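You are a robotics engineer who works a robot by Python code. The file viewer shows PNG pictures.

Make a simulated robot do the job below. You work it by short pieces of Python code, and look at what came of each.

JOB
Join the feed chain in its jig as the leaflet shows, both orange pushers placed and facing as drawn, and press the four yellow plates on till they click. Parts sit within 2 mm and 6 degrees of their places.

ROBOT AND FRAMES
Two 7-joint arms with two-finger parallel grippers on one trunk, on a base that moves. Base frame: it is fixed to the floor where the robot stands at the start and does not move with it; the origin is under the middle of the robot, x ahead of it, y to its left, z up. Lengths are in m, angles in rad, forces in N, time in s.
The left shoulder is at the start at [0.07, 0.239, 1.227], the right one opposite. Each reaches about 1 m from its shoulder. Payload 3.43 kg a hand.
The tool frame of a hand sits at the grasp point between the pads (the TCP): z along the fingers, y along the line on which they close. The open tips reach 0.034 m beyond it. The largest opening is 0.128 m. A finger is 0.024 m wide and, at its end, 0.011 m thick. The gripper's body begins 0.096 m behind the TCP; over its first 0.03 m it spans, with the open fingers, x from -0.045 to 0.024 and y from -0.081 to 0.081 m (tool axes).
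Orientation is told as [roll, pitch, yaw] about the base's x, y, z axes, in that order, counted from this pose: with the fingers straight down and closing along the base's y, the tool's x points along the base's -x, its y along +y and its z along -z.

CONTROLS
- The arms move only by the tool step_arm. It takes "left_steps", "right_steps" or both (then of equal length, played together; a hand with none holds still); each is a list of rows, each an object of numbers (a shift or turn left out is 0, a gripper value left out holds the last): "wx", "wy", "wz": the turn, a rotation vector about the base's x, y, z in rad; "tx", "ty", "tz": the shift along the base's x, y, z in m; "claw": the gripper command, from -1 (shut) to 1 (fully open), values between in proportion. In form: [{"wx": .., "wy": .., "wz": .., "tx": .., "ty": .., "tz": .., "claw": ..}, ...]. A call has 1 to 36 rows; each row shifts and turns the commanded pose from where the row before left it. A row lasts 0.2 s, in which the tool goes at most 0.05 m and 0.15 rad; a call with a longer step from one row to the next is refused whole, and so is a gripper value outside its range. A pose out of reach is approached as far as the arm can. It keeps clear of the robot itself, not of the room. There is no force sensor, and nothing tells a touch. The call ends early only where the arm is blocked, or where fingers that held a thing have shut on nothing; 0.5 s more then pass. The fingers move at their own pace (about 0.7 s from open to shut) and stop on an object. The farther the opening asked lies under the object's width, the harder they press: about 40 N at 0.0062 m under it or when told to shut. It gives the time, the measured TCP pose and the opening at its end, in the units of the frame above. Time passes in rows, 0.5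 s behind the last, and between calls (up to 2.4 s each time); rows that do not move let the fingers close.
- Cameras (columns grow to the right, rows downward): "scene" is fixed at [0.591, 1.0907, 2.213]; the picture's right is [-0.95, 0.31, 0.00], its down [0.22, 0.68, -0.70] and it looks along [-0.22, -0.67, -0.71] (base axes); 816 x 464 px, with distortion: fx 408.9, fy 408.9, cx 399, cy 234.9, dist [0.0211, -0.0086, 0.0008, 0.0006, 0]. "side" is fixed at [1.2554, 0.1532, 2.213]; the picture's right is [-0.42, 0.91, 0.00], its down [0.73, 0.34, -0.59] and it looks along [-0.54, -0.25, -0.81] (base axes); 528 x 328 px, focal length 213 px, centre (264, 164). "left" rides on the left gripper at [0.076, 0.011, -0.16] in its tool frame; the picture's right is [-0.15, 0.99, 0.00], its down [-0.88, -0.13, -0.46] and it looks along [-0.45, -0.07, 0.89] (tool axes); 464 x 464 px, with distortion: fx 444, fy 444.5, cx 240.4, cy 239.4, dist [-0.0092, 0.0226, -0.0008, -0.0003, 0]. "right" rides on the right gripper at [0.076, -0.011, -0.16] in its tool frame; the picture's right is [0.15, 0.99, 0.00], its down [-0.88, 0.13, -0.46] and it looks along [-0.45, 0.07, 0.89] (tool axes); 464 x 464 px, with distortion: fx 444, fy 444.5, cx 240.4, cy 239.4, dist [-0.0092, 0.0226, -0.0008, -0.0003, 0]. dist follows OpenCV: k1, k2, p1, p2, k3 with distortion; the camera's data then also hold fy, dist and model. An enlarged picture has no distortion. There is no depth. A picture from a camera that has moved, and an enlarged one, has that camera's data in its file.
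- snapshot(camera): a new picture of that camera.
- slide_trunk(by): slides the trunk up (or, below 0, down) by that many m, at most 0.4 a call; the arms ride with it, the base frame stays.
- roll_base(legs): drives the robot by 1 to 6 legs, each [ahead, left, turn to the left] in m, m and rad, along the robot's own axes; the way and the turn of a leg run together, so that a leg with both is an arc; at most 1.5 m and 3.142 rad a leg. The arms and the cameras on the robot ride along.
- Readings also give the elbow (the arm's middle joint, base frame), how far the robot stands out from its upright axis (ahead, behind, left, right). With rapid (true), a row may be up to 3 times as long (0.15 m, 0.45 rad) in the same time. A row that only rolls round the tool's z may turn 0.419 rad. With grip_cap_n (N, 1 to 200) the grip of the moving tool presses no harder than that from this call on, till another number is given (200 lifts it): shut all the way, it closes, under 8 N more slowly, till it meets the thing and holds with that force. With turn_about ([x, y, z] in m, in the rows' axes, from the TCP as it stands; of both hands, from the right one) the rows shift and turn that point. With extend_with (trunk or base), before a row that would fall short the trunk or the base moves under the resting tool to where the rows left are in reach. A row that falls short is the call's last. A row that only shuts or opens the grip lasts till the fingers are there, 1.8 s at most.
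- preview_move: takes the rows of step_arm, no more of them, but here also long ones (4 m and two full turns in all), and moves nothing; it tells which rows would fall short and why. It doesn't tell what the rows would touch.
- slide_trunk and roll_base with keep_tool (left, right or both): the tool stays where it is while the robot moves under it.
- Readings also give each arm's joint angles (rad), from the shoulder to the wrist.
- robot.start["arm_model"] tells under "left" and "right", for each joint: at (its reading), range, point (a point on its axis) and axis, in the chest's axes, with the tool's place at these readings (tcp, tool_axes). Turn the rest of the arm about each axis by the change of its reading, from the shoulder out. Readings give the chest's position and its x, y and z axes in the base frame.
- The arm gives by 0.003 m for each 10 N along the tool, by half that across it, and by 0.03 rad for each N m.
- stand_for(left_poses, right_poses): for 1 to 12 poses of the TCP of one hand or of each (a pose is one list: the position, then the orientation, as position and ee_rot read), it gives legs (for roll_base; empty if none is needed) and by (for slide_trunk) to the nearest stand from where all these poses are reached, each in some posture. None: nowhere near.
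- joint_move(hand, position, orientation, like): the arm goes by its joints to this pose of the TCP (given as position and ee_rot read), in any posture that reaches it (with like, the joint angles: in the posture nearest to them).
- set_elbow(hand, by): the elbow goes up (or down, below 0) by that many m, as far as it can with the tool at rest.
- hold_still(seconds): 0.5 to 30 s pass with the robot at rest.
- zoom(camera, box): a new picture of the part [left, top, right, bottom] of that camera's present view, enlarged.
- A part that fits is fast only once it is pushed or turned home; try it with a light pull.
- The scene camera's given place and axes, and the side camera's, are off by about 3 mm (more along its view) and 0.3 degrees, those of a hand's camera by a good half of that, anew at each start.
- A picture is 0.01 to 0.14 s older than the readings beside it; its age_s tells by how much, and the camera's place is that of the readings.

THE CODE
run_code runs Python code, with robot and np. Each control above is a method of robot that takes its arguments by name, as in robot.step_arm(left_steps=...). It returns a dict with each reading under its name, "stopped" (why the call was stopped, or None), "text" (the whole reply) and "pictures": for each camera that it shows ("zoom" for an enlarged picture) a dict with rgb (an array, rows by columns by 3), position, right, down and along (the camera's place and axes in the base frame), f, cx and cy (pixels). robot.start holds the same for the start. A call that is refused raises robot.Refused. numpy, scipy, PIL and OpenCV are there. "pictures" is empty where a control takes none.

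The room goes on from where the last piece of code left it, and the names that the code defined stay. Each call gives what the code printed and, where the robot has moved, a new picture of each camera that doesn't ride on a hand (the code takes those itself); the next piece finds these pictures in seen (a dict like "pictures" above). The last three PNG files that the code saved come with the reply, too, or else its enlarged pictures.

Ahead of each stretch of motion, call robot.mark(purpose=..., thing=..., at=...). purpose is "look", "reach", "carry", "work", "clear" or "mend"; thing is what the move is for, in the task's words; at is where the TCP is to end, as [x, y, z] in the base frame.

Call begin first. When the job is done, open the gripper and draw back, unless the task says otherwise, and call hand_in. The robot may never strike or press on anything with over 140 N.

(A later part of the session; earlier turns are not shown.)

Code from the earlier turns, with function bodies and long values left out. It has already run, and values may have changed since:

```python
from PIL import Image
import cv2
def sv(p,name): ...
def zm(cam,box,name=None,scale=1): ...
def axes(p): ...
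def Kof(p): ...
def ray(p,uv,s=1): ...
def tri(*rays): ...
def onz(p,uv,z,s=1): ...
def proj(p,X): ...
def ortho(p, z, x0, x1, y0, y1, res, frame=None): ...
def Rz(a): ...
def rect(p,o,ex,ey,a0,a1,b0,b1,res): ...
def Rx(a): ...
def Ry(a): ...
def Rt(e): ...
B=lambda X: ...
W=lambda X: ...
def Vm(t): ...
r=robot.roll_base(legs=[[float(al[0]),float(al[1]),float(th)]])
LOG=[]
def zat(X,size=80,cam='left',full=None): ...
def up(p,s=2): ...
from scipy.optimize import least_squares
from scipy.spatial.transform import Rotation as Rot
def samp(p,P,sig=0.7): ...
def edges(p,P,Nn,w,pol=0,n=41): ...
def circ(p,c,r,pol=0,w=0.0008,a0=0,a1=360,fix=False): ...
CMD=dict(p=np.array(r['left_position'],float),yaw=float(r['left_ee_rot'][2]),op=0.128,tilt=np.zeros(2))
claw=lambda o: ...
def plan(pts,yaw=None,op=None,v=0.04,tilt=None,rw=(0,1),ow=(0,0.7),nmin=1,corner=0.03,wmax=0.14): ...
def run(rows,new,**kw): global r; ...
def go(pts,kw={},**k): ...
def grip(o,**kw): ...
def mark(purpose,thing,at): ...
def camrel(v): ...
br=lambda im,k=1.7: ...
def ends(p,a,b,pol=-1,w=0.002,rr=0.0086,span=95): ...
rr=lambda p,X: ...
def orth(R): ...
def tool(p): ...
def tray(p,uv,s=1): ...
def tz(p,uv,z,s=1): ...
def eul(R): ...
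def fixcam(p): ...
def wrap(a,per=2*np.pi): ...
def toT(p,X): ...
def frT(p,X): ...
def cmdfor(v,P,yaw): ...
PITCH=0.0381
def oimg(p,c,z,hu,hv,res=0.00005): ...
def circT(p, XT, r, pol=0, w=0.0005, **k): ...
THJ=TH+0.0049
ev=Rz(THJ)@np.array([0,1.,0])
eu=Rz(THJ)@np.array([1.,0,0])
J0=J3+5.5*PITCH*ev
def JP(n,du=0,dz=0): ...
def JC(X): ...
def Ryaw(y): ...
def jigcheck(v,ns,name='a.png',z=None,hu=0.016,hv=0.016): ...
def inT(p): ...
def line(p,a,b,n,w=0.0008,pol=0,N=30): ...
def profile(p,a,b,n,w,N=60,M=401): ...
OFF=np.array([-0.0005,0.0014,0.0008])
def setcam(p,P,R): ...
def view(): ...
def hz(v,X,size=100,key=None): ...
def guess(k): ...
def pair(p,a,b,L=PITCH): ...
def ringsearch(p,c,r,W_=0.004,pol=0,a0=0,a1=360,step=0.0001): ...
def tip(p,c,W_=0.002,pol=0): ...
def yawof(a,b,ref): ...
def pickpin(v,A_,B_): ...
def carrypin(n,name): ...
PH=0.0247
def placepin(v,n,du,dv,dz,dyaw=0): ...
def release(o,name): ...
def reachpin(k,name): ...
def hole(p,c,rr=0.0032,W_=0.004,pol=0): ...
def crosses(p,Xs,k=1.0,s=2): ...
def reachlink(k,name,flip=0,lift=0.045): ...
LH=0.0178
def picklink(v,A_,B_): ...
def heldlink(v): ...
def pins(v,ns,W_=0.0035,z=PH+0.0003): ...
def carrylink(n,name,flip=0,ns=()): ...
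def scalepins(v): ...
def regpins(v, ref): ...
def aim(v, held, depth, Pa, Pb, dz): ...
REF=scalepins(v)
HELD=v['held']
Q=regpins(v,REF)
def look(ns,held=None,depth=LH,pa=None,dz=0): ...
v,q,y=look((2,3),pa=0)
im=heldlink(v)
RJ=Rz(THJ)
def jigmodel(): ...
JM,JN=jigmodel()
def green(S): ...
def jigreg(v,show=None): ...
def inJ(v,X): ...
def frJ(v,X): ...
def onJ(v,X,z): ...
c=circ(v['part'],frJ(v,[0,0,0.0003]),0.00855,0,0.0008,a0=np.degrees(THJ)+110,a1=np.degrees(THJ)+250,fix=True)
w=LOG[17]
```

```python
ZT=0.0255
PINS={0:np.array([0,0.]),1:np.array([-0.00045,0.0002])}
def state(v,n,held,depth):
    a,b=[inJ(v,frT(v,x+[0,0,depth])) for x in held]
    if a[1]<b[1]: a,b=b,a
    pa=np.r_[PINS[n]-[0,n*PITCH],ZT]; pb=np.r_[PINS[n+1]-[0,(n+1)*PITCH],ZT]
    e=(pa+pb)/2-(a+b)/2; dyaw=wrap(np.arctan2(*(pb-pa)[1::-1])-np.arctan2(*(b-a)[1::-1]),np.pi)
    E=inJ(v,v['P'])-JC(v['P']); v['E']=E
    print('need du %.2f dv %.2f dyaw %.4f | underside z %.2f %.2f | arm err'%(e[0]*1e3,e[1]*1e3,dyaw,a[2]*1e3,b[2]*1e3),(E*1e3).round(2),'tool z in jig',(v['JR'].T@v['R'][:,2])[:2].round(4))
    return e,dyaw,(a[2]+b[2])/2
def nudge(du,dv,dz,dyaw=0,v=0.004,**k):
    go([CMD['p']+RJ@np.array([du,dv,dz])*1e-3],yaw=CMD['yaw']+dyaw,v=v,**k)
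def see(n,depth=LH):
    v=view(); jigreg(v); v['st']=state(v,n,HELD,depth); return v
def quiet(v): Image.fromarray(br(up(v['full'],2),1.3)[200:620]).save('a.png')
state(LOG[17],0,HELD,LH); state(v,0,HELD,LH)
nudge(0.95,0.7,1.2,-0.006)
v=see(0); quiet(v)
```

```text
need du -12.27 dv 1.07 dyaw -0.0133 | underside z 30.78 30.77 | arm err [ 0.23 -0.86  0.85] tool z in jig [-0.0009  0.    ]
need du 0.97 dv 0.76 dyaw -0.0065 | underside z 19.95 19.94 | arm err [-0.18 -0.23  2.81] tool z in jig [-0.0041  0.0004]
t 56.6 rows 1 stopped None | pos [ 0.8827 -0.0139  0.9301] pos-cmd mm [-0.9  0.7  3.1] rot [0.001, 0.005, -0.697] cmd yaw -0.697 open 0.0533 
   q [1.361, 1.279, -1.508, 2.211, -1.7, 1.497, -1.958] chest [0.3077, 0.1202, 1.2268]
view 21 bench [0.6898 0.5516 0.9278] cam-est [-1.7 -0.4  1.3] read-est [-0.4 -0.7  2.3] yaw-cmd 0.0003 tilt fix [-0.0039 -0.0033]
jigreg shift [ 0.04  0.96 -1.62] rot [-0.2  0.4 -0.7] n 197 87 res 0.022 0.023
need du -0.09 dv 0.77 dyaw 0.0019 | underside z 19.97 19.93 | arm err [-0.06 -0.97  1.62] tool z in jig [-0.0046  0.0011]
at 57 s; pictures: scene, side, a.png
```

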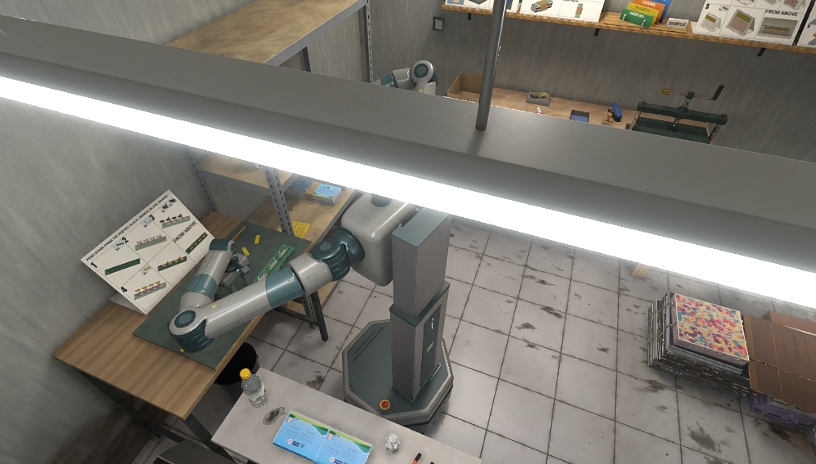

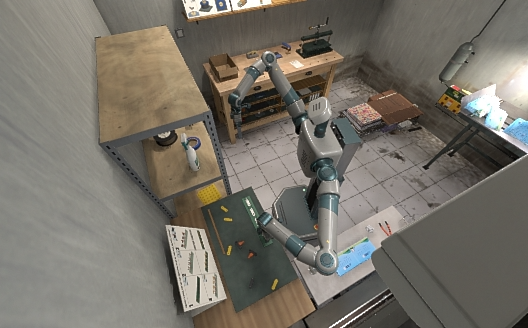

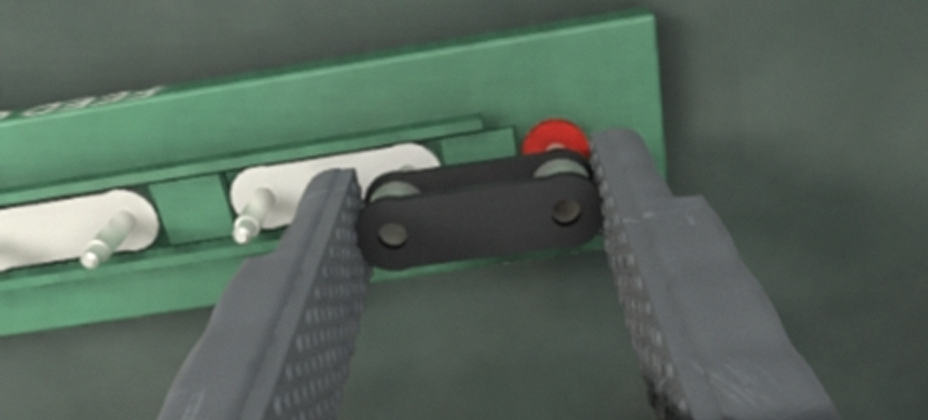

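```python
nudge(-0.05,0.75,0,0)
v=see(0); quiet(v)
```

```text
t 57.4 rows 1 stopped None | pos [ 0.8844 -0.014   0.9289] pos-cmd mm [ 0.3 -0.   1.9] rot [-0.001, 0.003, -0.697] cmd yaw -0.697 open 0.0533 
   q [1.36, 1.283, -1.508, 2.21, -1.7, 1.492, -1.963] chest [0.3074, 0.12, 1.2268]
view 22 bench [0.6898 0.5523 0.9278] cam-est [ 0.3 -1.9  1.5] read-est [ 0.8 -1.4  1.1] yaw-cmd 0.0005 tilt fix [-0.0007 -0.0038]
jigreg shift [ 0.05  0.53 -0.75] rot [-0.2  0.1 -0.7] n 194 85 res 0.023 0.026
need du -0.09 dv -0.31 dyaw 0.0017 | underside z 19.05 19.12 | arm err [-0.05 -0.54  0.75] tool z in jig [-0.0033 -0.0016]
at 57 s; pictures: scene, side, a.png
```

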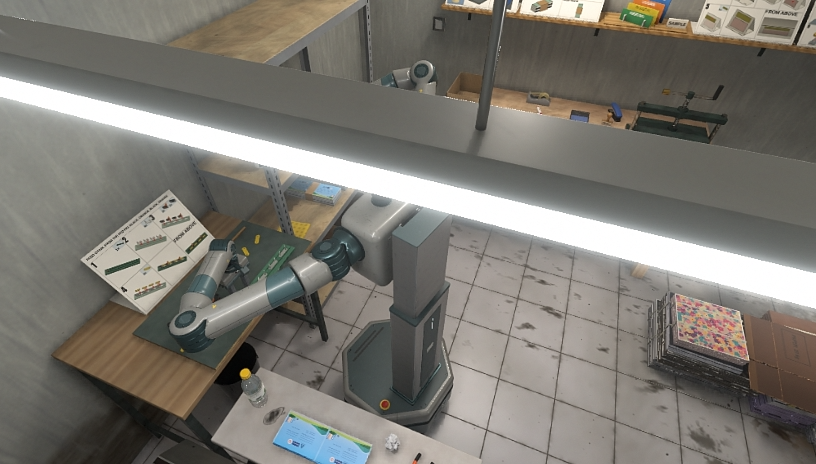

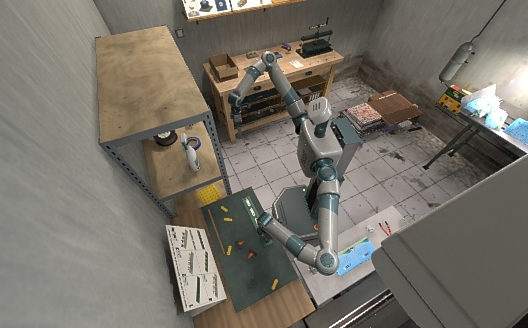

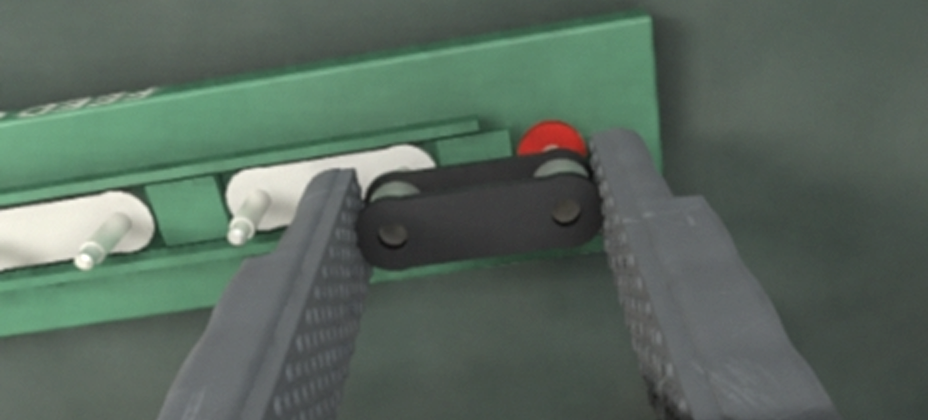

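```python
nudge(0,-0.3,-4.0)
v=see(0)
if v['st'][2]<0.0165:
    nudge(0,0,3.0-v['st'][2]*1e3,v=0.006)
    v=see(0)
quiet(v)
```

```text
t 58.2 rows 2 stopped None | pos [ 0.8835 -0.0145  0.9256] pos-cmd mm [-0.4 -0.3  2.6] rot [0.001, 0.005, -0.697] cmd yaw -0.697 open 0.0533 
   q [1.353, 1.279, -1.51, 2.206, -1.707, 1.489, -1.962] chest [0.3076, 0.1201, 1.2268]
view 23 bench [0.6898 0.552  0.9238] cam-est [ 0.9 -1.2  1.4] read-est [ 0.1 -1.7  1.8] yaw-cmd 0.0018 tilt fix [-0.0035 -0.0038]
jigreg shift [-0.2   0.41 -1.28] rot [-0.   0.1  0.1] n 188 79 res 0.020 0.018
need du -0.27 dv -0.21 dyaw 0.0011 | underside z 15.62 15.61 | arm err [ 0.19 -0.42  1.28] tool z in jig [-0.0051  0.0004]
t 59.3 rows 4 stopped None | pos [ 0.8833 -0.014   0.9143] pos-cmd mm [-0.6  0.2  3.9] rot [0.0, 0.002, -0.699] cmd yaw -0.697 open 0.0533 
   q [1.33, 1.279, -1.52, 2.203, -1.733, 1.464, -1.962] chest [0.3074, 0.1202, 1.2269]
view 24 bench [0.6898 0.552  0.9112] cam-est [-0.5 -0.7  2.3] read-est [-0.1 -1.2  3.1] yaw-cmd -0.0009 tilt fix [-0.0007 -0.0026]
jigreg shift [ 0.23  0.24 -2.35] rot [-0.3  0.2 -2. ] n 160 65 res 0.022 0.022
need du 0.06 dv -0.33 dyaw 0.0017 | underside z 4.05 4.09 | arm err [-0.24 -0.25  2.35] tool z in jig [-0.0023 -0.0009]
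at 59 s; pictures: scene, side, a.png
```

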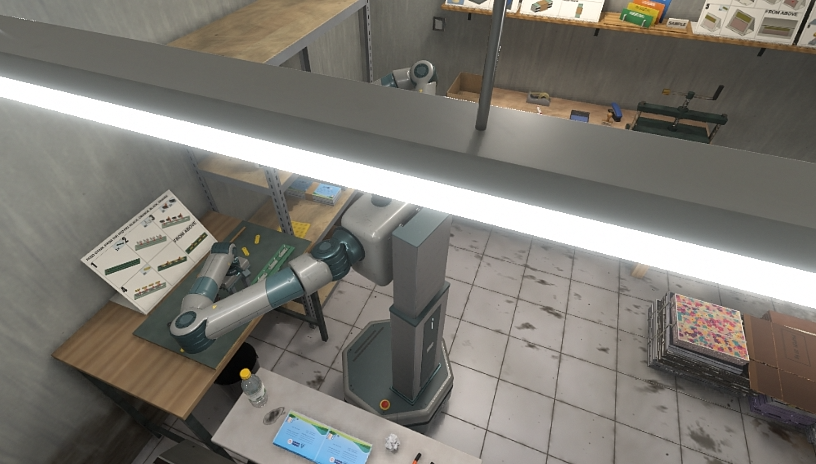

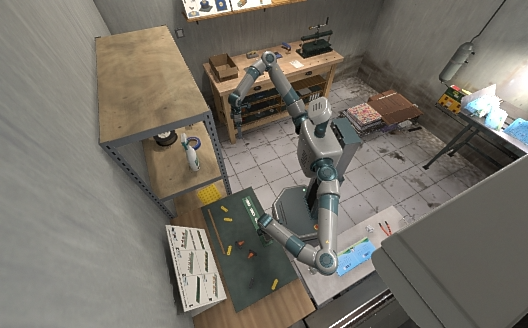

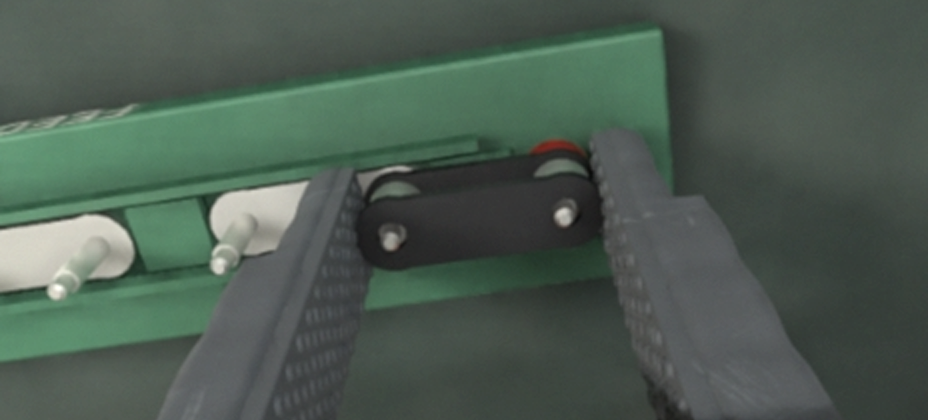

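```python
def seat(v,n,z=0.0188,rr=0.0032):
    p=hz(v,frJ(v,[0,-(n+.5)*PITCH,z]),160,'seat'); out=[]
    for k in (n,n+1):
        t=tip(p,frJ(v,[0,-k*PITCH,ZT]),0.0015); X=inJ(v,t[0]); PINS[k]=X[:2]+[0,k*PITCH]; out.append(t[0]); print('pin',k,PINS[k]*1e3,'r %.3f e %.3f'%(t[1]*1e3,t[2]))
    uc=(PINS[n][0]+PINS[n+1][0])/2
    print(profile(p,frJ(v,[uc,-(n+.5)*PITCH+.008,z]),frJ(v,[uc,-(n+.5)*PITCH-.008,z]),v['JR'][:,0],0.018,M=1441))
    Image.fromarray(crosses(p,out,1.5)).save('a.png')
mark('clear','the first black link',CMD['p']+OFF+[0,0,0.04]); grip(0.064)
v=view(); jigreg(v); seat(v,0)
```

```text
t 59.9 rows 1 stopped None | pos [ 0.8846 -0.0131  0.9136] pos-cmd mm [0.7 1.1 3.2] rot [-0.005, 0.002, -0.697] cmd yaw -0.697 open 0.064 
   q [1.328, 1.283, -1.518, 2.204, -1.733, 1.461, -1.963] chest [0.3076, 0.1202, 1.2268]
view 25 bench [0.6898 0.552  0.9112] cam-est [0.4 0.8 2.7] read-est [ 1.2 -0.3  2.4] yaw-cmd 0.0001 tilt fix [ 0.0023 -0.0044]
jigreg shift [ 0.44 -0.59 -2.27] rot [-0.1  0.1 -2. ] n 162 64 res 0.018 0.019
pin 0 [-0.0588  0.0029] r 1.201 e 0.021
pin 1 [-0.5451  0.1004] r 1.213 e 0.022
[(-17.82, 61), (-15.42, -331), (-14.8, 164), (-14.4, -210), (-13.5, 155), (-8.0, 74), (8.12, 60)]
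at 60 s; pictures: scene, side, a.png
```

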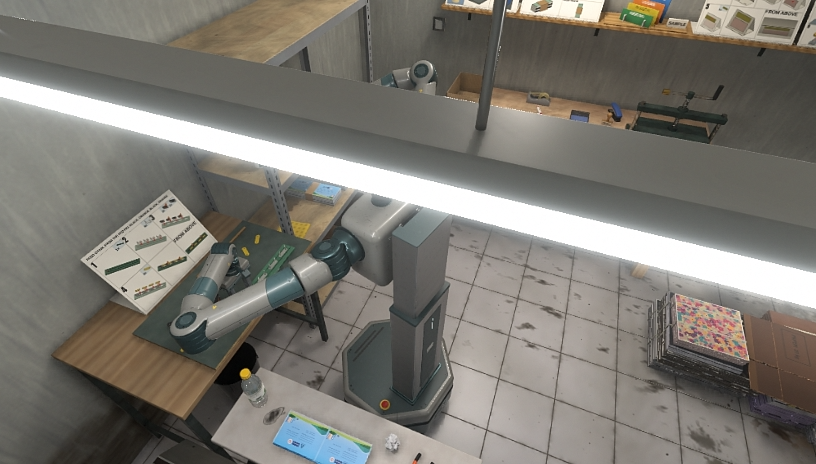

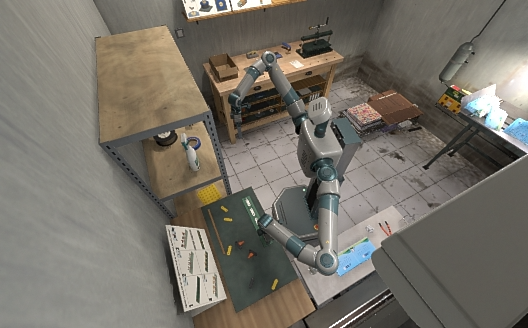

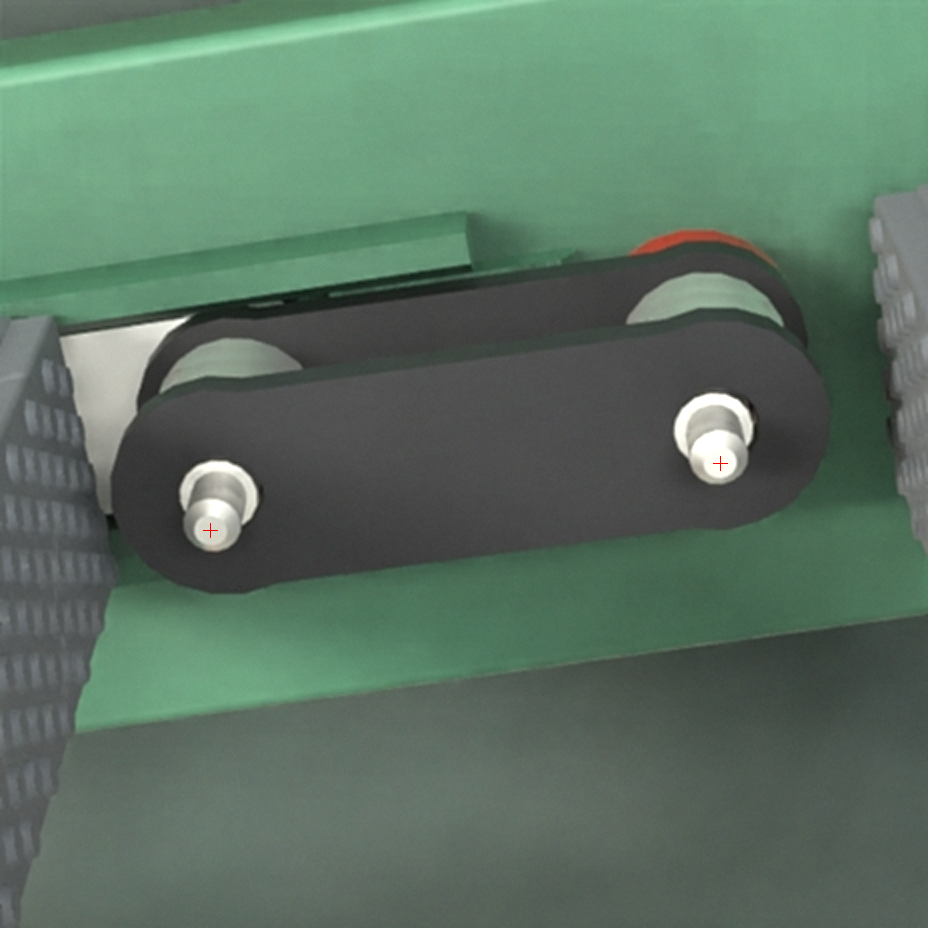

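```python
v,A_,B_=reachlink('O1','the first orange pusher link')
```

```text
t 62.0 rows 8 stopped None | pos [ 0.9898 -0.1458  0.9232] pos-cmd mm [0.1 1.7 2. ] rot [-0.002, 0.003, -0.425] cmd yaw -0.422 open 0.069 
   q [1.405, 0.99, -1.499, 1.649, -1.665, 1.508, -1.958] chest [0.3062, 0.1193, 1.2256]
view 26 bench [0.8562 0.5164 0.922 ] cam-est [-0.7  0.5  0.3] read-est [0.6 0.3 1.2] yaw-cmd -0.0010 tilt fix [ 0.0008 -0.0047]
(np.float64(0.003180375220197316), 0.02322258934270228) (np.float64(0.0031704255927851566), 0.025615817456885154) [ 0.9821 -0.1632  0.8774] [ 0.9975 -0.1284  0.8774]
at 62 s; pictures: scene, side, a.png
```

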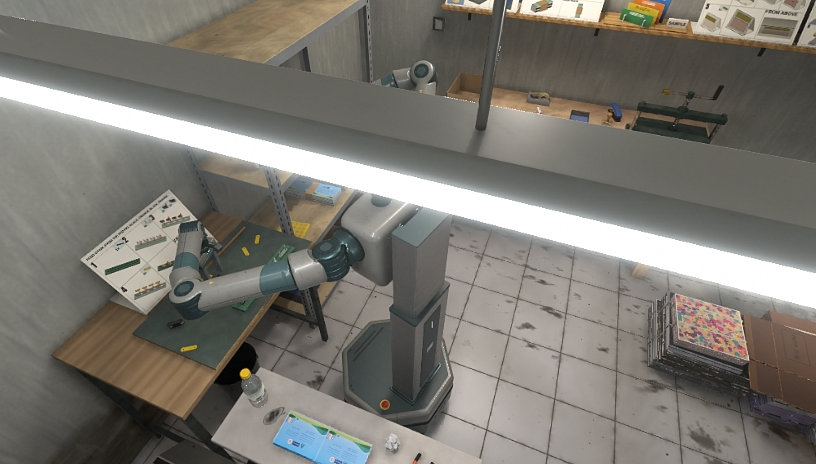

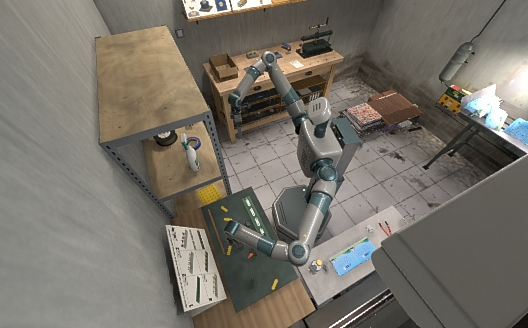

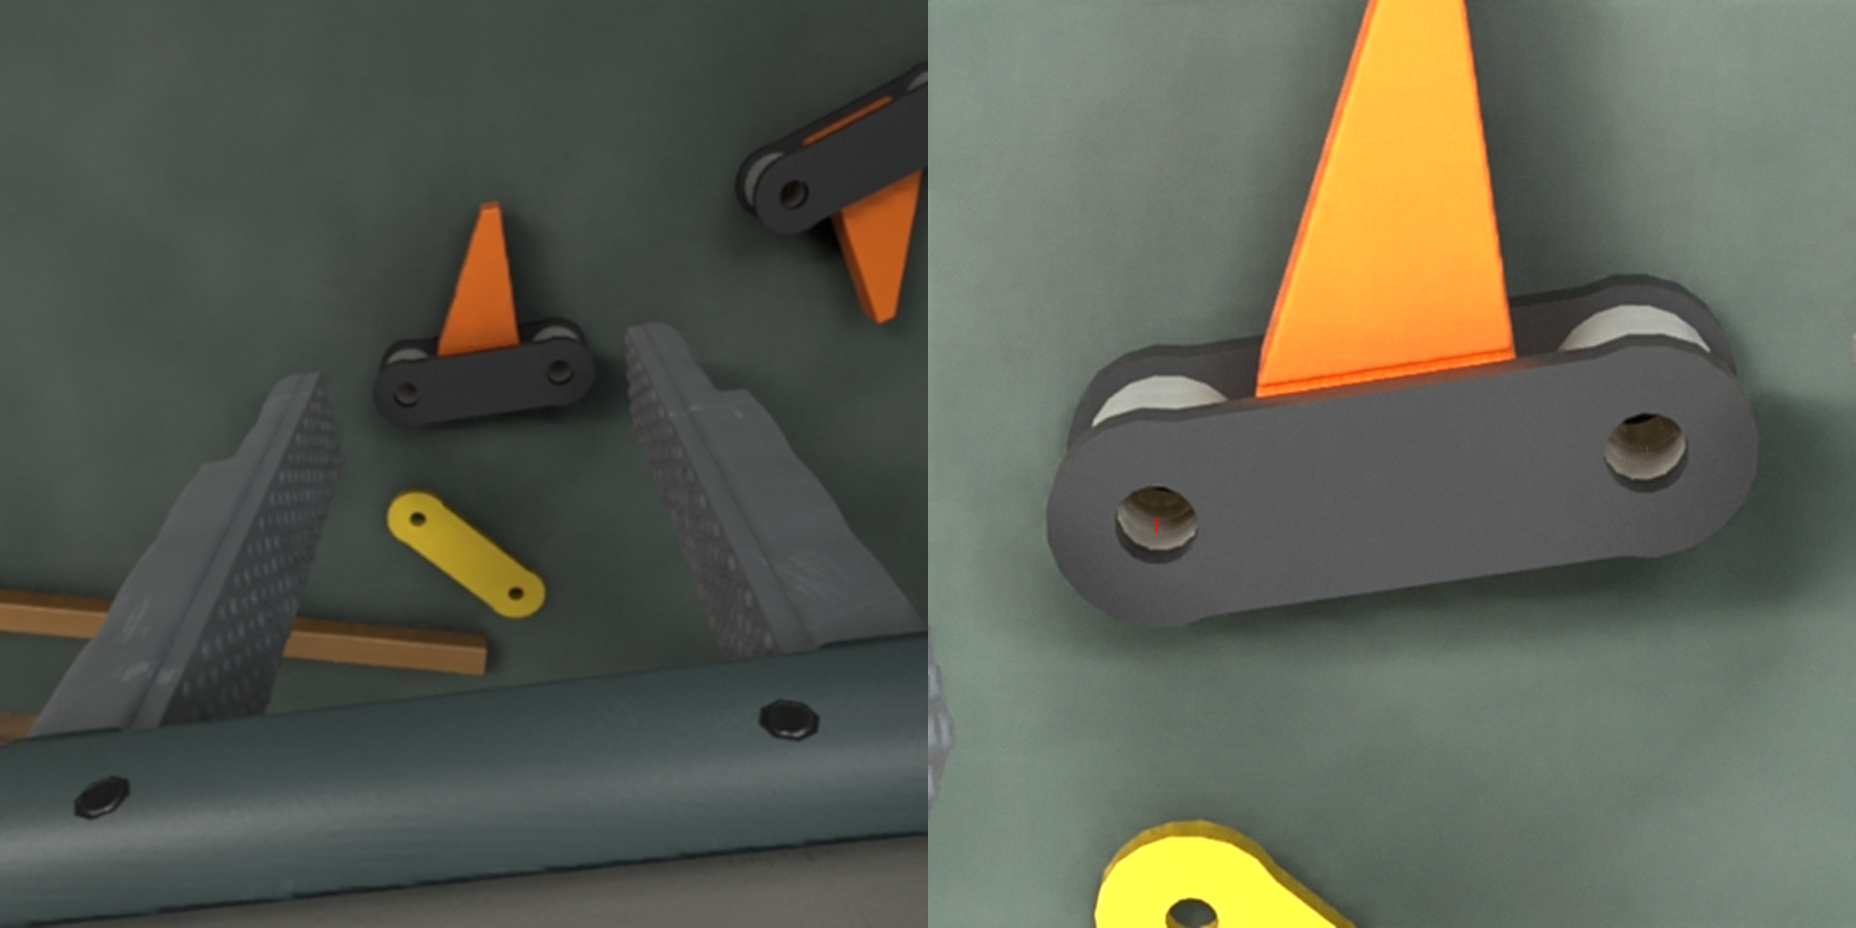

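```python
def pinsfrom(v,ns,store=True):
    for k in ns:
        X=frJ(v,[0,-k*PITCH,ZT]); best=None
        for p in v['strip']:
            uv=proj(p,X)[0]; m=min(uv.min(),(464-uv).min())
            if m>18 and (best is None or m>best[0]): best=(m,p)
        if best is None: print('pin',k,'not in strip'); continue
        t=tip(best[1],X,0.0012); Y=inJ(v,t[0])[:2]+[0,k*PITCH]; good=abs(t[1]-0.00121)<0.00005 and t[2]<0.04
        print('pin',k,(Y*1e3).round(2),'r %.3f e %.3f'%(t[1]*1e3,t[2]),good)
        if store and good: PINS[k]=Y
pinsfrom(LOG[25],(2,3))
v['Y3']=setcam(zm('left',[183,228,283,328]),v['P'],v['R']); VO1=v
picklink(v,A_,B_)
def carrylink(n,name,flip=1):
    global HELD
    mark('carry',name,JP(n+.5,dz=0.0385)); q=JP(n+.5,dz=0.0635)-OFF
    rows,new=plan([CMD['p']+[0,0,0.058],q+[0,0,0.014],q],yaw=THJ+flip*np.pi,v=0.045,rw=(0.14,0.9),corner=0.02,wmax=0.148)
    pv=robot.preview_move(left_steps=rows)['text']; assert pv.startswith('every row'),pv
    run(rows,new)
    v=view(); im=heldlink(v); HELD=v['held']; Image.fromarray(np.hstack([up(v['full']),im])).save('a.png')
    jigreg(v,'b.png'); pinsfrom(v,[k for k in (n-2,n-1,n+2,n+3) if 0<=k<=8],False); v['st']=state(v,n,HELD,LH); return v
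v=carrylink(2,'the first orange pusher link onto pins 2 and 3')
```

```text
pin 2 [-1.34 -0.45] r 1.091 e 0.055 False
pin 3 [-0.13  0.5 ] r 1.218 e 0.021 True
move [  0.6488   0.3085 -28.0327] 0.0069507036979248316
t 63.2 rows 4 stopped None | pos [ 0.9904 -0.1463  0.8958] pos-cmd mm [0.1 0.9 2.6] rot [-0.001, -0.003, -0.416] cmd yaw -0.415 open 0.069 
   q [1.363, 0.981, -1.51, 1.634, -1.698, 1.463, -1.953] chest [0.3058, 0.1195, 1.2256]
t 64.2 rows 1 stopped None | pos [ 0.9904 -0.1467  0.8958] pos-cmd mm [0.1 0.5 2.6] rot [0.0, 0.001, -0.416] cmd yaw -0.415 open 0.0531 
   q [1.363, 0.979, -1.508, 1.63, -1.695, 1.464, -1.957] chest [0.3057, 0.1194, 1.2256]
t 70.6 rows 31 stopped None | pos [ 0.8348 -0.0721  0.9389] pos-cmd mm [0.1 1.3 1.8] rot [0.006, -0.004, 2.453] cmd yaw 2.457 open 0.0531 
   q [1.328, 1.1, -1.426, 2.225, -1.7, 1.576, 1.377] chest [0.3076, 0.1195, 1.227]
view 27 bench [0.6895 0.475  0.9379] cam-est [-0.3 -1.   0. ] read-est [ 0.6 -0.1  1. ] yaw-cmd -0.0030 tilt fix [ 0.0015 -0.0063]
held [  0.8503 -19.1586  17.2092] [ 0.6711 18.9409 17.2092] (np.float64(0.00317982600128905), 0.021026065984331876) (np.float64(0.0031959334877150495), 0.021793866874878696)
jigreg shift [-0.6   0.05 -0.86] rot [-0.2 -0.2 -2.4] n 272 72 res 0.026 0.028
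pin 0 not in strip
pin 1 [-0.38  0.07] r 1.219 e 0.013 True
pin 4 [0.06 0.49] r 1.221 e 0.013 True
pin 5 [0.57 0.51] r 1.225 e 0.014 True
Traceback (most recent call last):
  File "code44", line 22, in <module>
    v=carrylink(2,'the first orange pusher link onto pins 2 and 3')
  File "code44", line 21, in carrylink
    jigreg(v,'b.png'); pinsfrom(v,[k for k in (n-2,n-1,n+2,n+3) if 0<=k<=8],False); v['st']=state(v,n,HELD,LH); return v
                                                                                            ~~~~~^^^^^^^^^^^^^
  File "code39", line 6, in state
    pa=np.r_[PINS[n]-[0,n*PITCH],ZT]; pb=np.r_[PINS[n+1]-[0,(n+1)*PITCH],ZT]
             ~~~~^^^
KeyError: 2
at 71 s; pictures: scene, side, a.png, b.png
```

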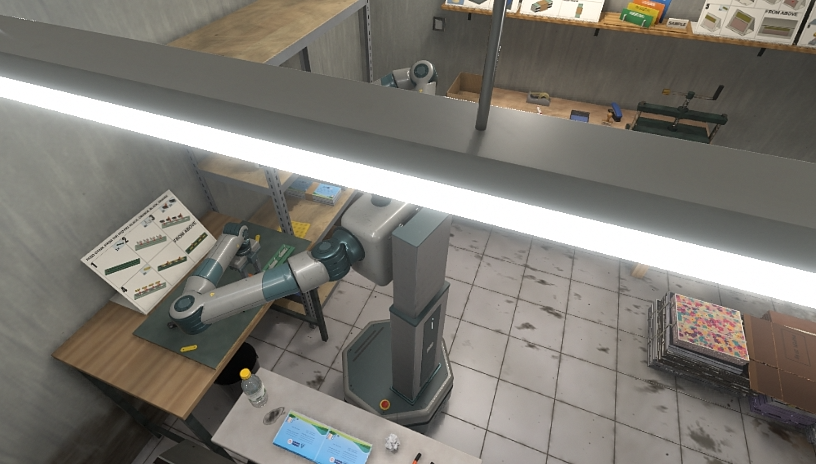

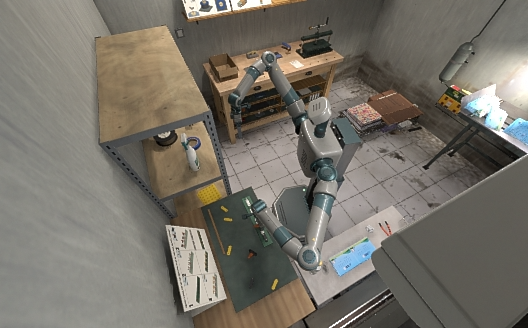

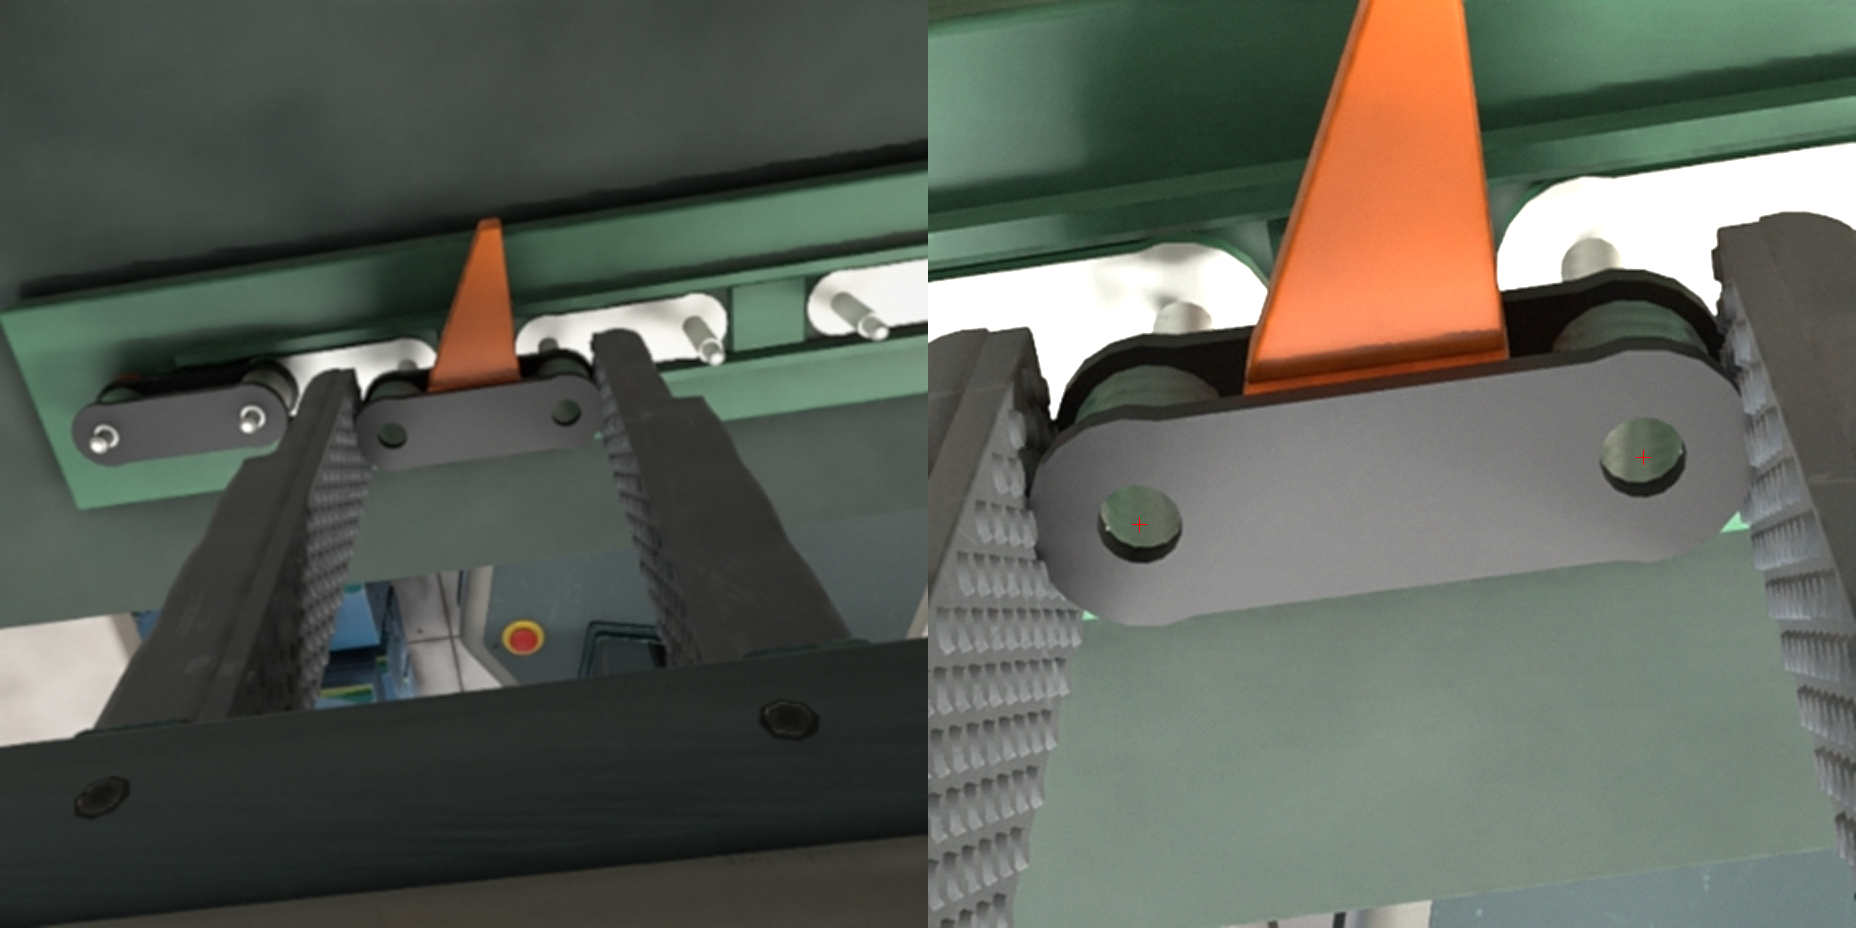

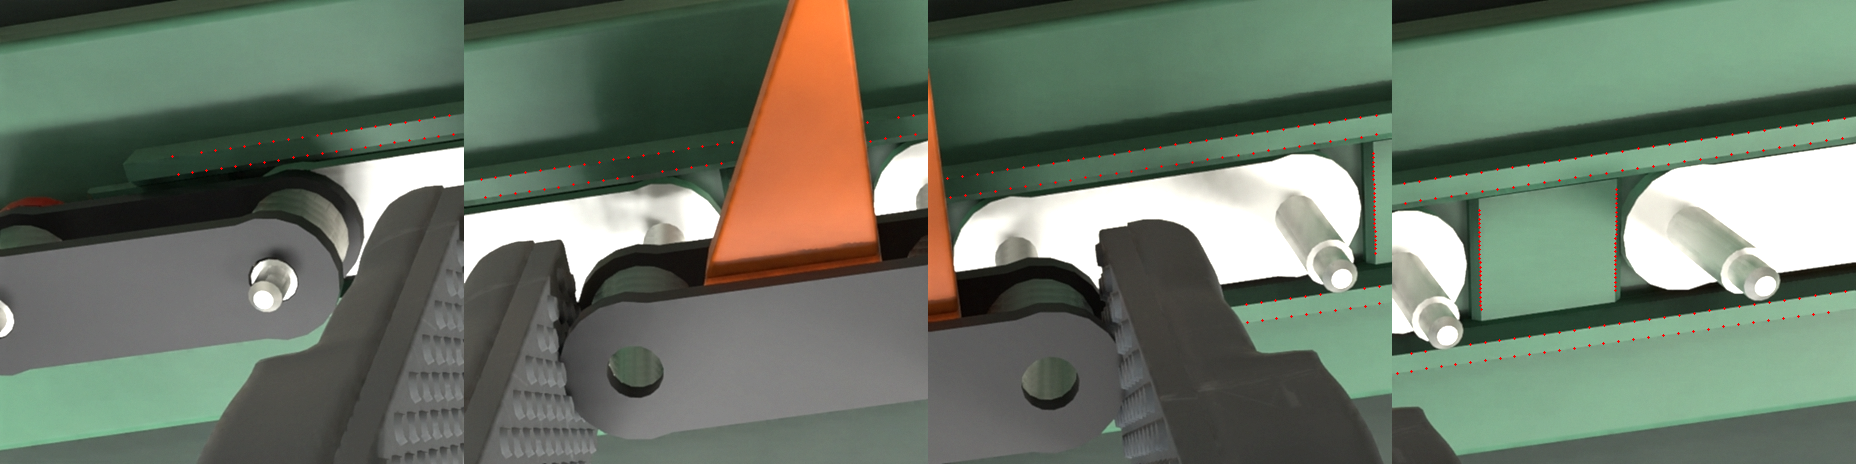

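```python
v=LOG[-1]; pinsfrom(LOG[24],(2,3))
PINS[2]=PINS[2]+[0.00013,0]; PINS[3]=PINS[3]+[0.00013,0]
v['st']=state(v,2,HELD,LH)
```

```text
pin 2 [-0.55  0.13] r 1.208 e 0.017 True
pin 3 [-0.14  0.5 ] r 1.224 e 0.023 True
need du -1.44 dv 0.43 dyaw 0.0160 | underside z 29.26 29.44 | arm err [ 0.61 -0.06  0.86] tool z in jig [-0.0041 -0.0049]
at 71 s; pictures: none, as the robot has not moved
```

```python
def stepto(v,z,g=1.0,tf=0,vv=0.004):
    e,dy,zz=v['st']; d=RJ@np.r_[e[:2]*g,0]; q=CMD['p']+d+[0,0,z*1e-3-zz]
    pts=[q] if abs(z*1e-3-zz)<0.004 else [CMD['p']+d+[0,0,-0.001],q]
    go(pts,yaw=CMD['yaw']+dy*g,v=vv,tilt=CMD['tilt']+v['tilt']*tf,rw=(0,0.5),corner=0.0005)
stepto(v,26.3,tf=0.7); v=see(2)
if np.linalg.norm(v['st'][0][:2])<0.0013:
    stepto(v,18.2,g=0.8); v=see(2)
quiet(v)
```

```text
t 71.3 rows 1 stopped None | pos [ 0.8328 -0.0698  0.9354] pos-cmd mm [-1.   2.4  1.3] rot [0.002, 0.003, 2.471] cmd yaw 2.473 open 0.0531 
   q [1.321, 1.101, -1.428, 2.236, -1.716, 1.573, 1.405] chest [0.3076, 0.1196, 1.227]
view 28 bench [0.688  0.4754 0.9349] cam-est [-0.8  0.5  0.1] read-est [-0.5  1.   0.5] yaw-cmd -0.0001 tilt fix [0.0039 0.002 ]
jigreg shift [ 0.46 -0.02 -0.74] rot [-0.1 -0.1 -1.2] n 270 48 res 0.025 0.004
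need du 0.79 dv -0.20 dyaw -0.0017 | underside z 26.15 26.22 | arm err [-0.46  0.01  0.74] tool z in jig [ 0.0039 -0.0016]
t 72.2 rows 4 stopped None | pos [ 0.8342 -0.0704  0.9293] pos-cmd mm [-0.   2.3  3.2] rot [0.002, 0.003, 2.471] cmd yaw 2.472 open 0.0531 
   q [1.342, 1.101, -1.468, 2.229, -1.719, 1.552, 1.4] chest [0.3058, 0.1197, 1.2252]
view 29 bench [0.6887 0.4753 0.9269] cam-est [-0.3 -0.7  1.1] read-est [0.5 0.9 2.4] yaw-cmd 0.0013 tilt fix [0.0035 0.0019]
jigreg shift [-0.54 -0.78 -2.48] rot [-0.3 -0.2 -0.8] n 250 48 res 0.023 0.027
need du -0.83 dv -0.80 dyaw -0.0013 | underside z 19.91 19.96 | arm err [0.55 0.76 2.48] tool z in jig [ 0.0035 -0.0012]
at 72 s; pictures: scene, side, a.png
```

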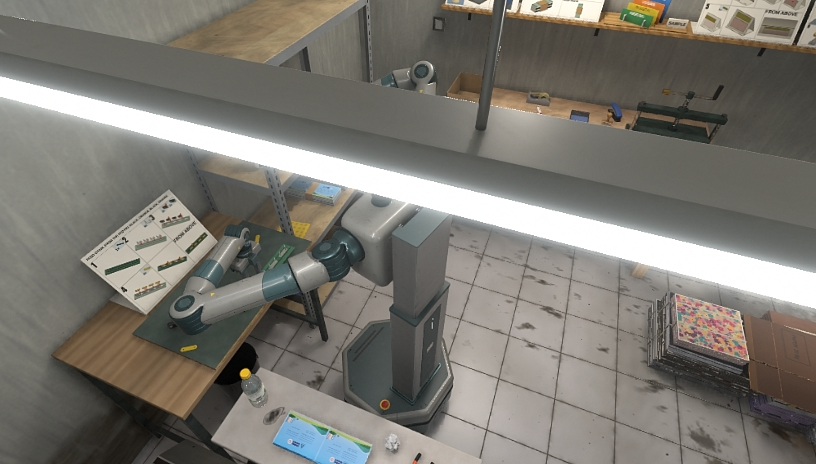

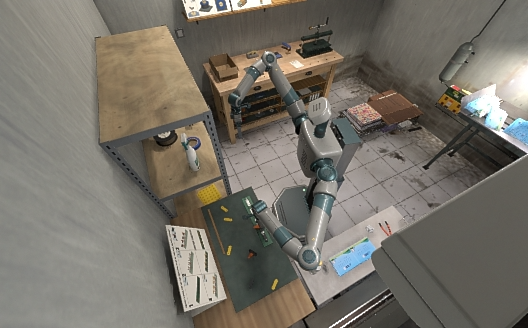

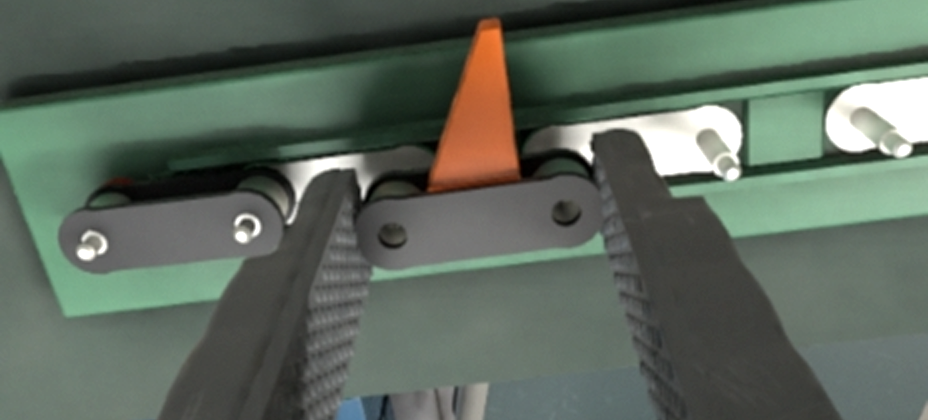

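```python
pinsfrom(v,(1,4,5),False)
nudge(-0.8,-0.9,0,-0.001); v=see(2); pinsfrom(v,(1,4,5),False); quiet(v)
```

```text
pin 1 [-0.36  0.07] r 1.224 e 0.014 True
pin 4 [0.07 0.49] r 1.223 e 0.010 True
pin 5 [0.56 0.5 ] r 1.224 e 0.011 True
t 72.7 rows 1 stopped None | pos [ 0.8341 -0.0705  0.9293] pos-cmd mm [1.1 2.4 3.2] rot [0.0, 0.005, 2.471] cmd yaw 2.471 open 0.0531 
   q [1.342, 1.101, -1.468, 2.229, -1.721, 1.552, 1.401] chest [0.3058, 0.1199, 1.2253]
view 30 bench [0.6879 0.4744 0.9269] cam-est [ 0.7 -0.6  1.1] read-est [1.6 1.  2.4] yaw-cmd 0.0025 tilt fix [0.0035 0.004 ]
jigreg shift [-1.29 -1.57 -2.64] rot [-0.1  0.1 -0.9] n 238 48 res 0.023 0.015
need du -0.83 dv -0.75 dyaw -0.0016 | underside z 20.10 20.11 | arm err [1.28 1.56 2.64] tool z in jig [ 0.0054 -0.0001]
pin 1 [-0.47  0.17] r 1.230 e 0.013 True
pin 4 [-0.    0.49] r 1.217 e 0.014 True
pin 5 [0.55 0.49] r 1.221 e 0.015 True
at 73 s; pictures: scene, side, a.png
```

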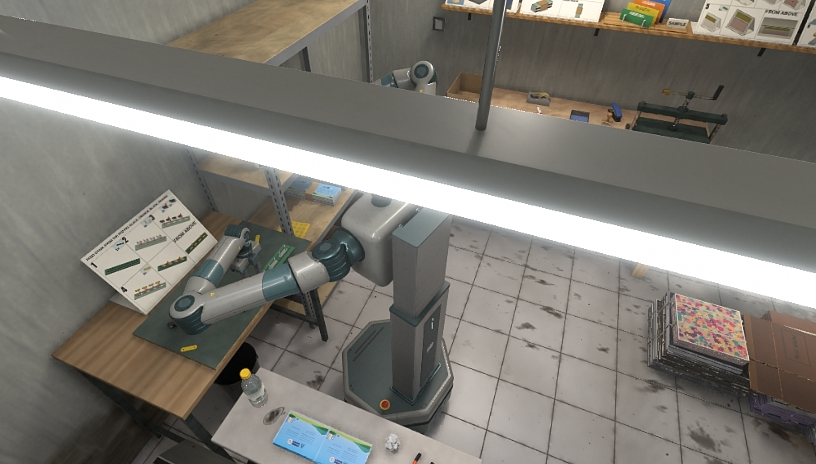

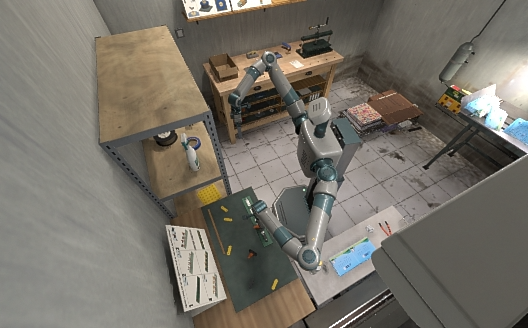

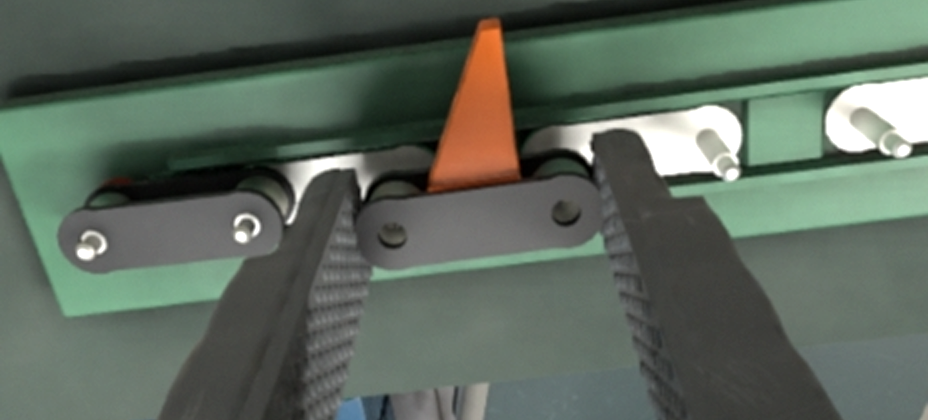

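```python
nudge(-0.45,-0.3,0.8,-0.001); v=see(2); pinsfrom(v,(1,4,5),False); quiet(v)
```

```text
t 72.9 rows 1 stopped None | pos [ 0.8338 -0.0705  0.9293] pos-cmd mm [1.3 2.4 2.4] rot [0.0, 0.005, 2.473] cmd yaw 2.470 open 0.0531 
   q [1.342, 1.101, -1.468, 2.231, -1.723, 1.552, 1.403] chest [0.3059, 0.1199, 1.2252]
view 31 bench [0.6874 0.4741 0.9277] cam-est [0.8 0.8 1.2] read-est [1.8 1.  1.6] yaw-cmd 0.0040 tilt fix [0.0032 0.0049]
jigreg shift [-1.42 -1.45 -1.86] rot [-0.4 -0.3 -0.1] n 250 48 res 0.024 0.018
need du -0.54 dv -0.35 dyaw -0.0013 | underside z 20.14 20.11 | arm err [1.43 1.43 1.87] tool z in jig [0.0055 0.001 ]
pin 1 [-0.46  0.08] r 1.227 e 0.015 True
pin 4 [-0.06  0.38] r 1.225 e 0.013 True
pin 5 [0.57 0.46] r 1.220 e 0.012 True
at 73 s; pictures: scene, side, a.png
```

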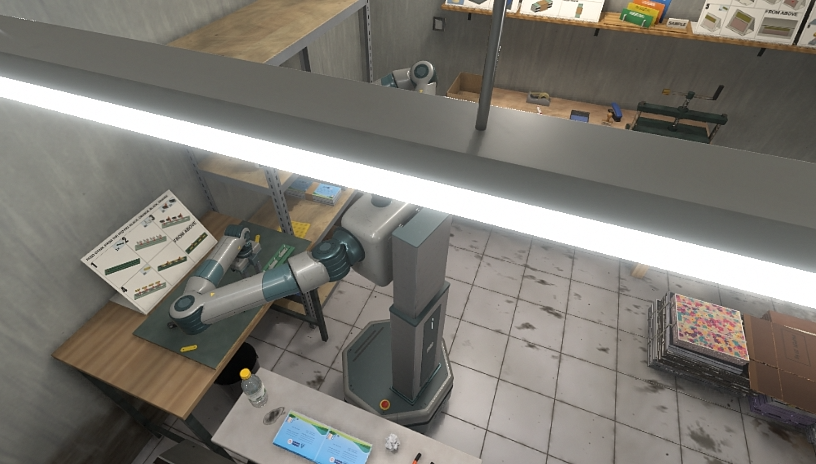

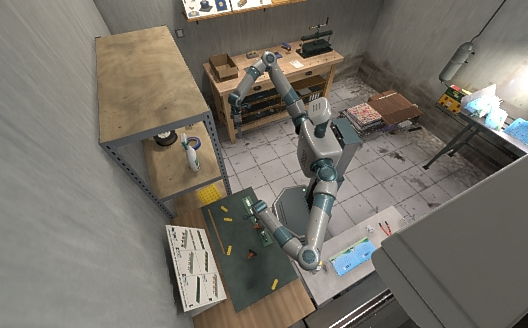

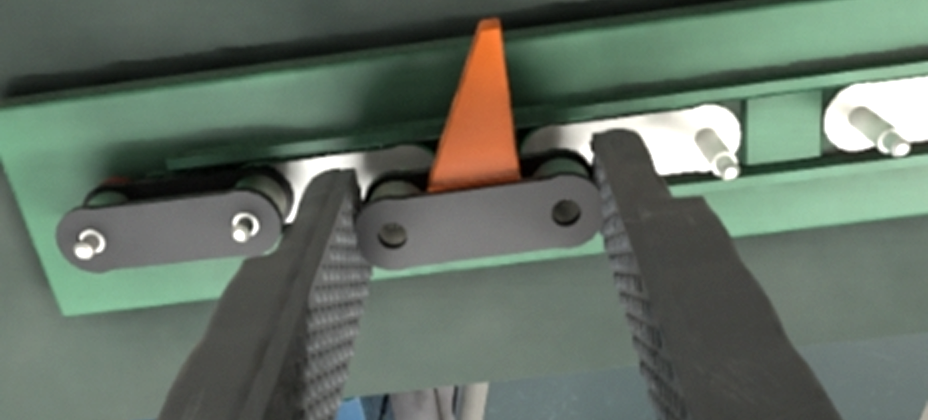

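```python
v=see(2); pinsfrom(v,(1,4,5),False); quiet(v); print(r['text'])
```

```text
view 32 bench [0.6874 0.4741 0.9277] cam-est [0.8 0.8 1.2] read-est [1.8 1.  1.6] yaw-cmd 0.0040 tilt fix [0.0032 0.0049]
jigreg shift [-1.41 -1.45 -1.85] rot [-0.3 -0.2 -0.1] n 250 48 res 0.024 0.016
need du -0.53 dv -0.35 dyaw -0.0013 | underside z 20.12 20.09 | arm err [1.42 1.43 1.85] tool z in jig [0.0056 0.0009]
pin 1 [-0.47  0.07] r 1.226 e 0.014 True
pin 4 [-0.06  0.38] r 1.225 e 0.012 True
pin 5 [0.57 0.46] r 1.221 e 0.014 True
t: 72.9
left_position: [0.8338, -0.0705, 0.9293]
left_ee_rot: [0.0, 0.005, 2.473]
left_opening: 0.0531
left_joint angles: [1.342, 1.101, -1.468, 2.231, -1.723, 1.552, 1.403]
left_elbow: [0.9638, 0.2418, 1.179]
right_position: [0.3327, -0.4723, 1.1437]
right_ee_rot: [0.0, 0.001, -0.948]
right_opening: 0.1279
right_joint angles: [-0.494, 2.375, 0.524, 2.046, 2.164, -1.176, 0.763]
right_elbow: [0.0281, -0.3847, 1.4954]
left joints allow a turn about the tool's z of: [4.363, -1.571]
trunk travel left (down, up): [-0.707, 0.233]
robot x, y, heading: [0.3074, 0.1256, -0.947]
stands out: [0.564, 0.299, 0.679, 0.612]
chest position: [0.3059, 0.1199, 1.2252]
chest axes: [[0.5841, -0.8117, -0.003], [0.8117, 0.5841, -0.0002], [0.0019, -0.0023, 1.0]]
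at 73 s; pictures: a.png
```

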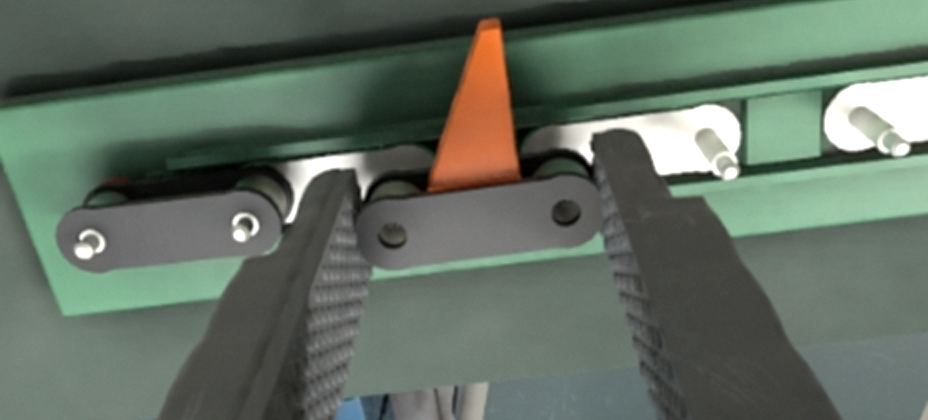

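```python
run([dict(tx=0.0),dict(tx=0.0)],{}); v=see(2); pinsfrom(v,(1,4,5),False); quiet(v)
```

```text
t 73.7 rows 2 stopped None | pos [ 0.8338 -0.0707  0.9284] pos-cmd mm [1.3 2.2 1.5] rot [0.002, 0.003, 2.471] cmd yaw 2.470 open 0.0531 
   q [1.34, 1.1, -1.468, 2.231, -1.723, 1.55, 1.405] chest [0.3061, 0.1195, 1.2251]
view 33 bench [0.6874 0.4741 0.9277] cam-est [ 0.5 -0.3  0.4] read-est [1.8 0.8 0.7] yaw-cmd 0.0017 tilt fix [0.0032 0.0018]
jigreg shift [-0.77 -0.78 -0.27] rot [-0.3 -0.2 -2. ] n 254 49 res 0.023 0.012
need du 0.20 dv 0.39 dyaw -0.0009 | underside z 18.51 18.55 | arm err [0.78 0.76 0.27] tool z in jig [ 0.0032 -0.0011]
pin 1 [-0.39 -0.01] r 1.220 e 0.012 True
pin 4 [0.04 0.36] r 1.222 e 0.013 True
pin 5 [0.58 0.51] r 1.222 e 0.015 True
at 74 s; pictures: scene, side, a.png
```

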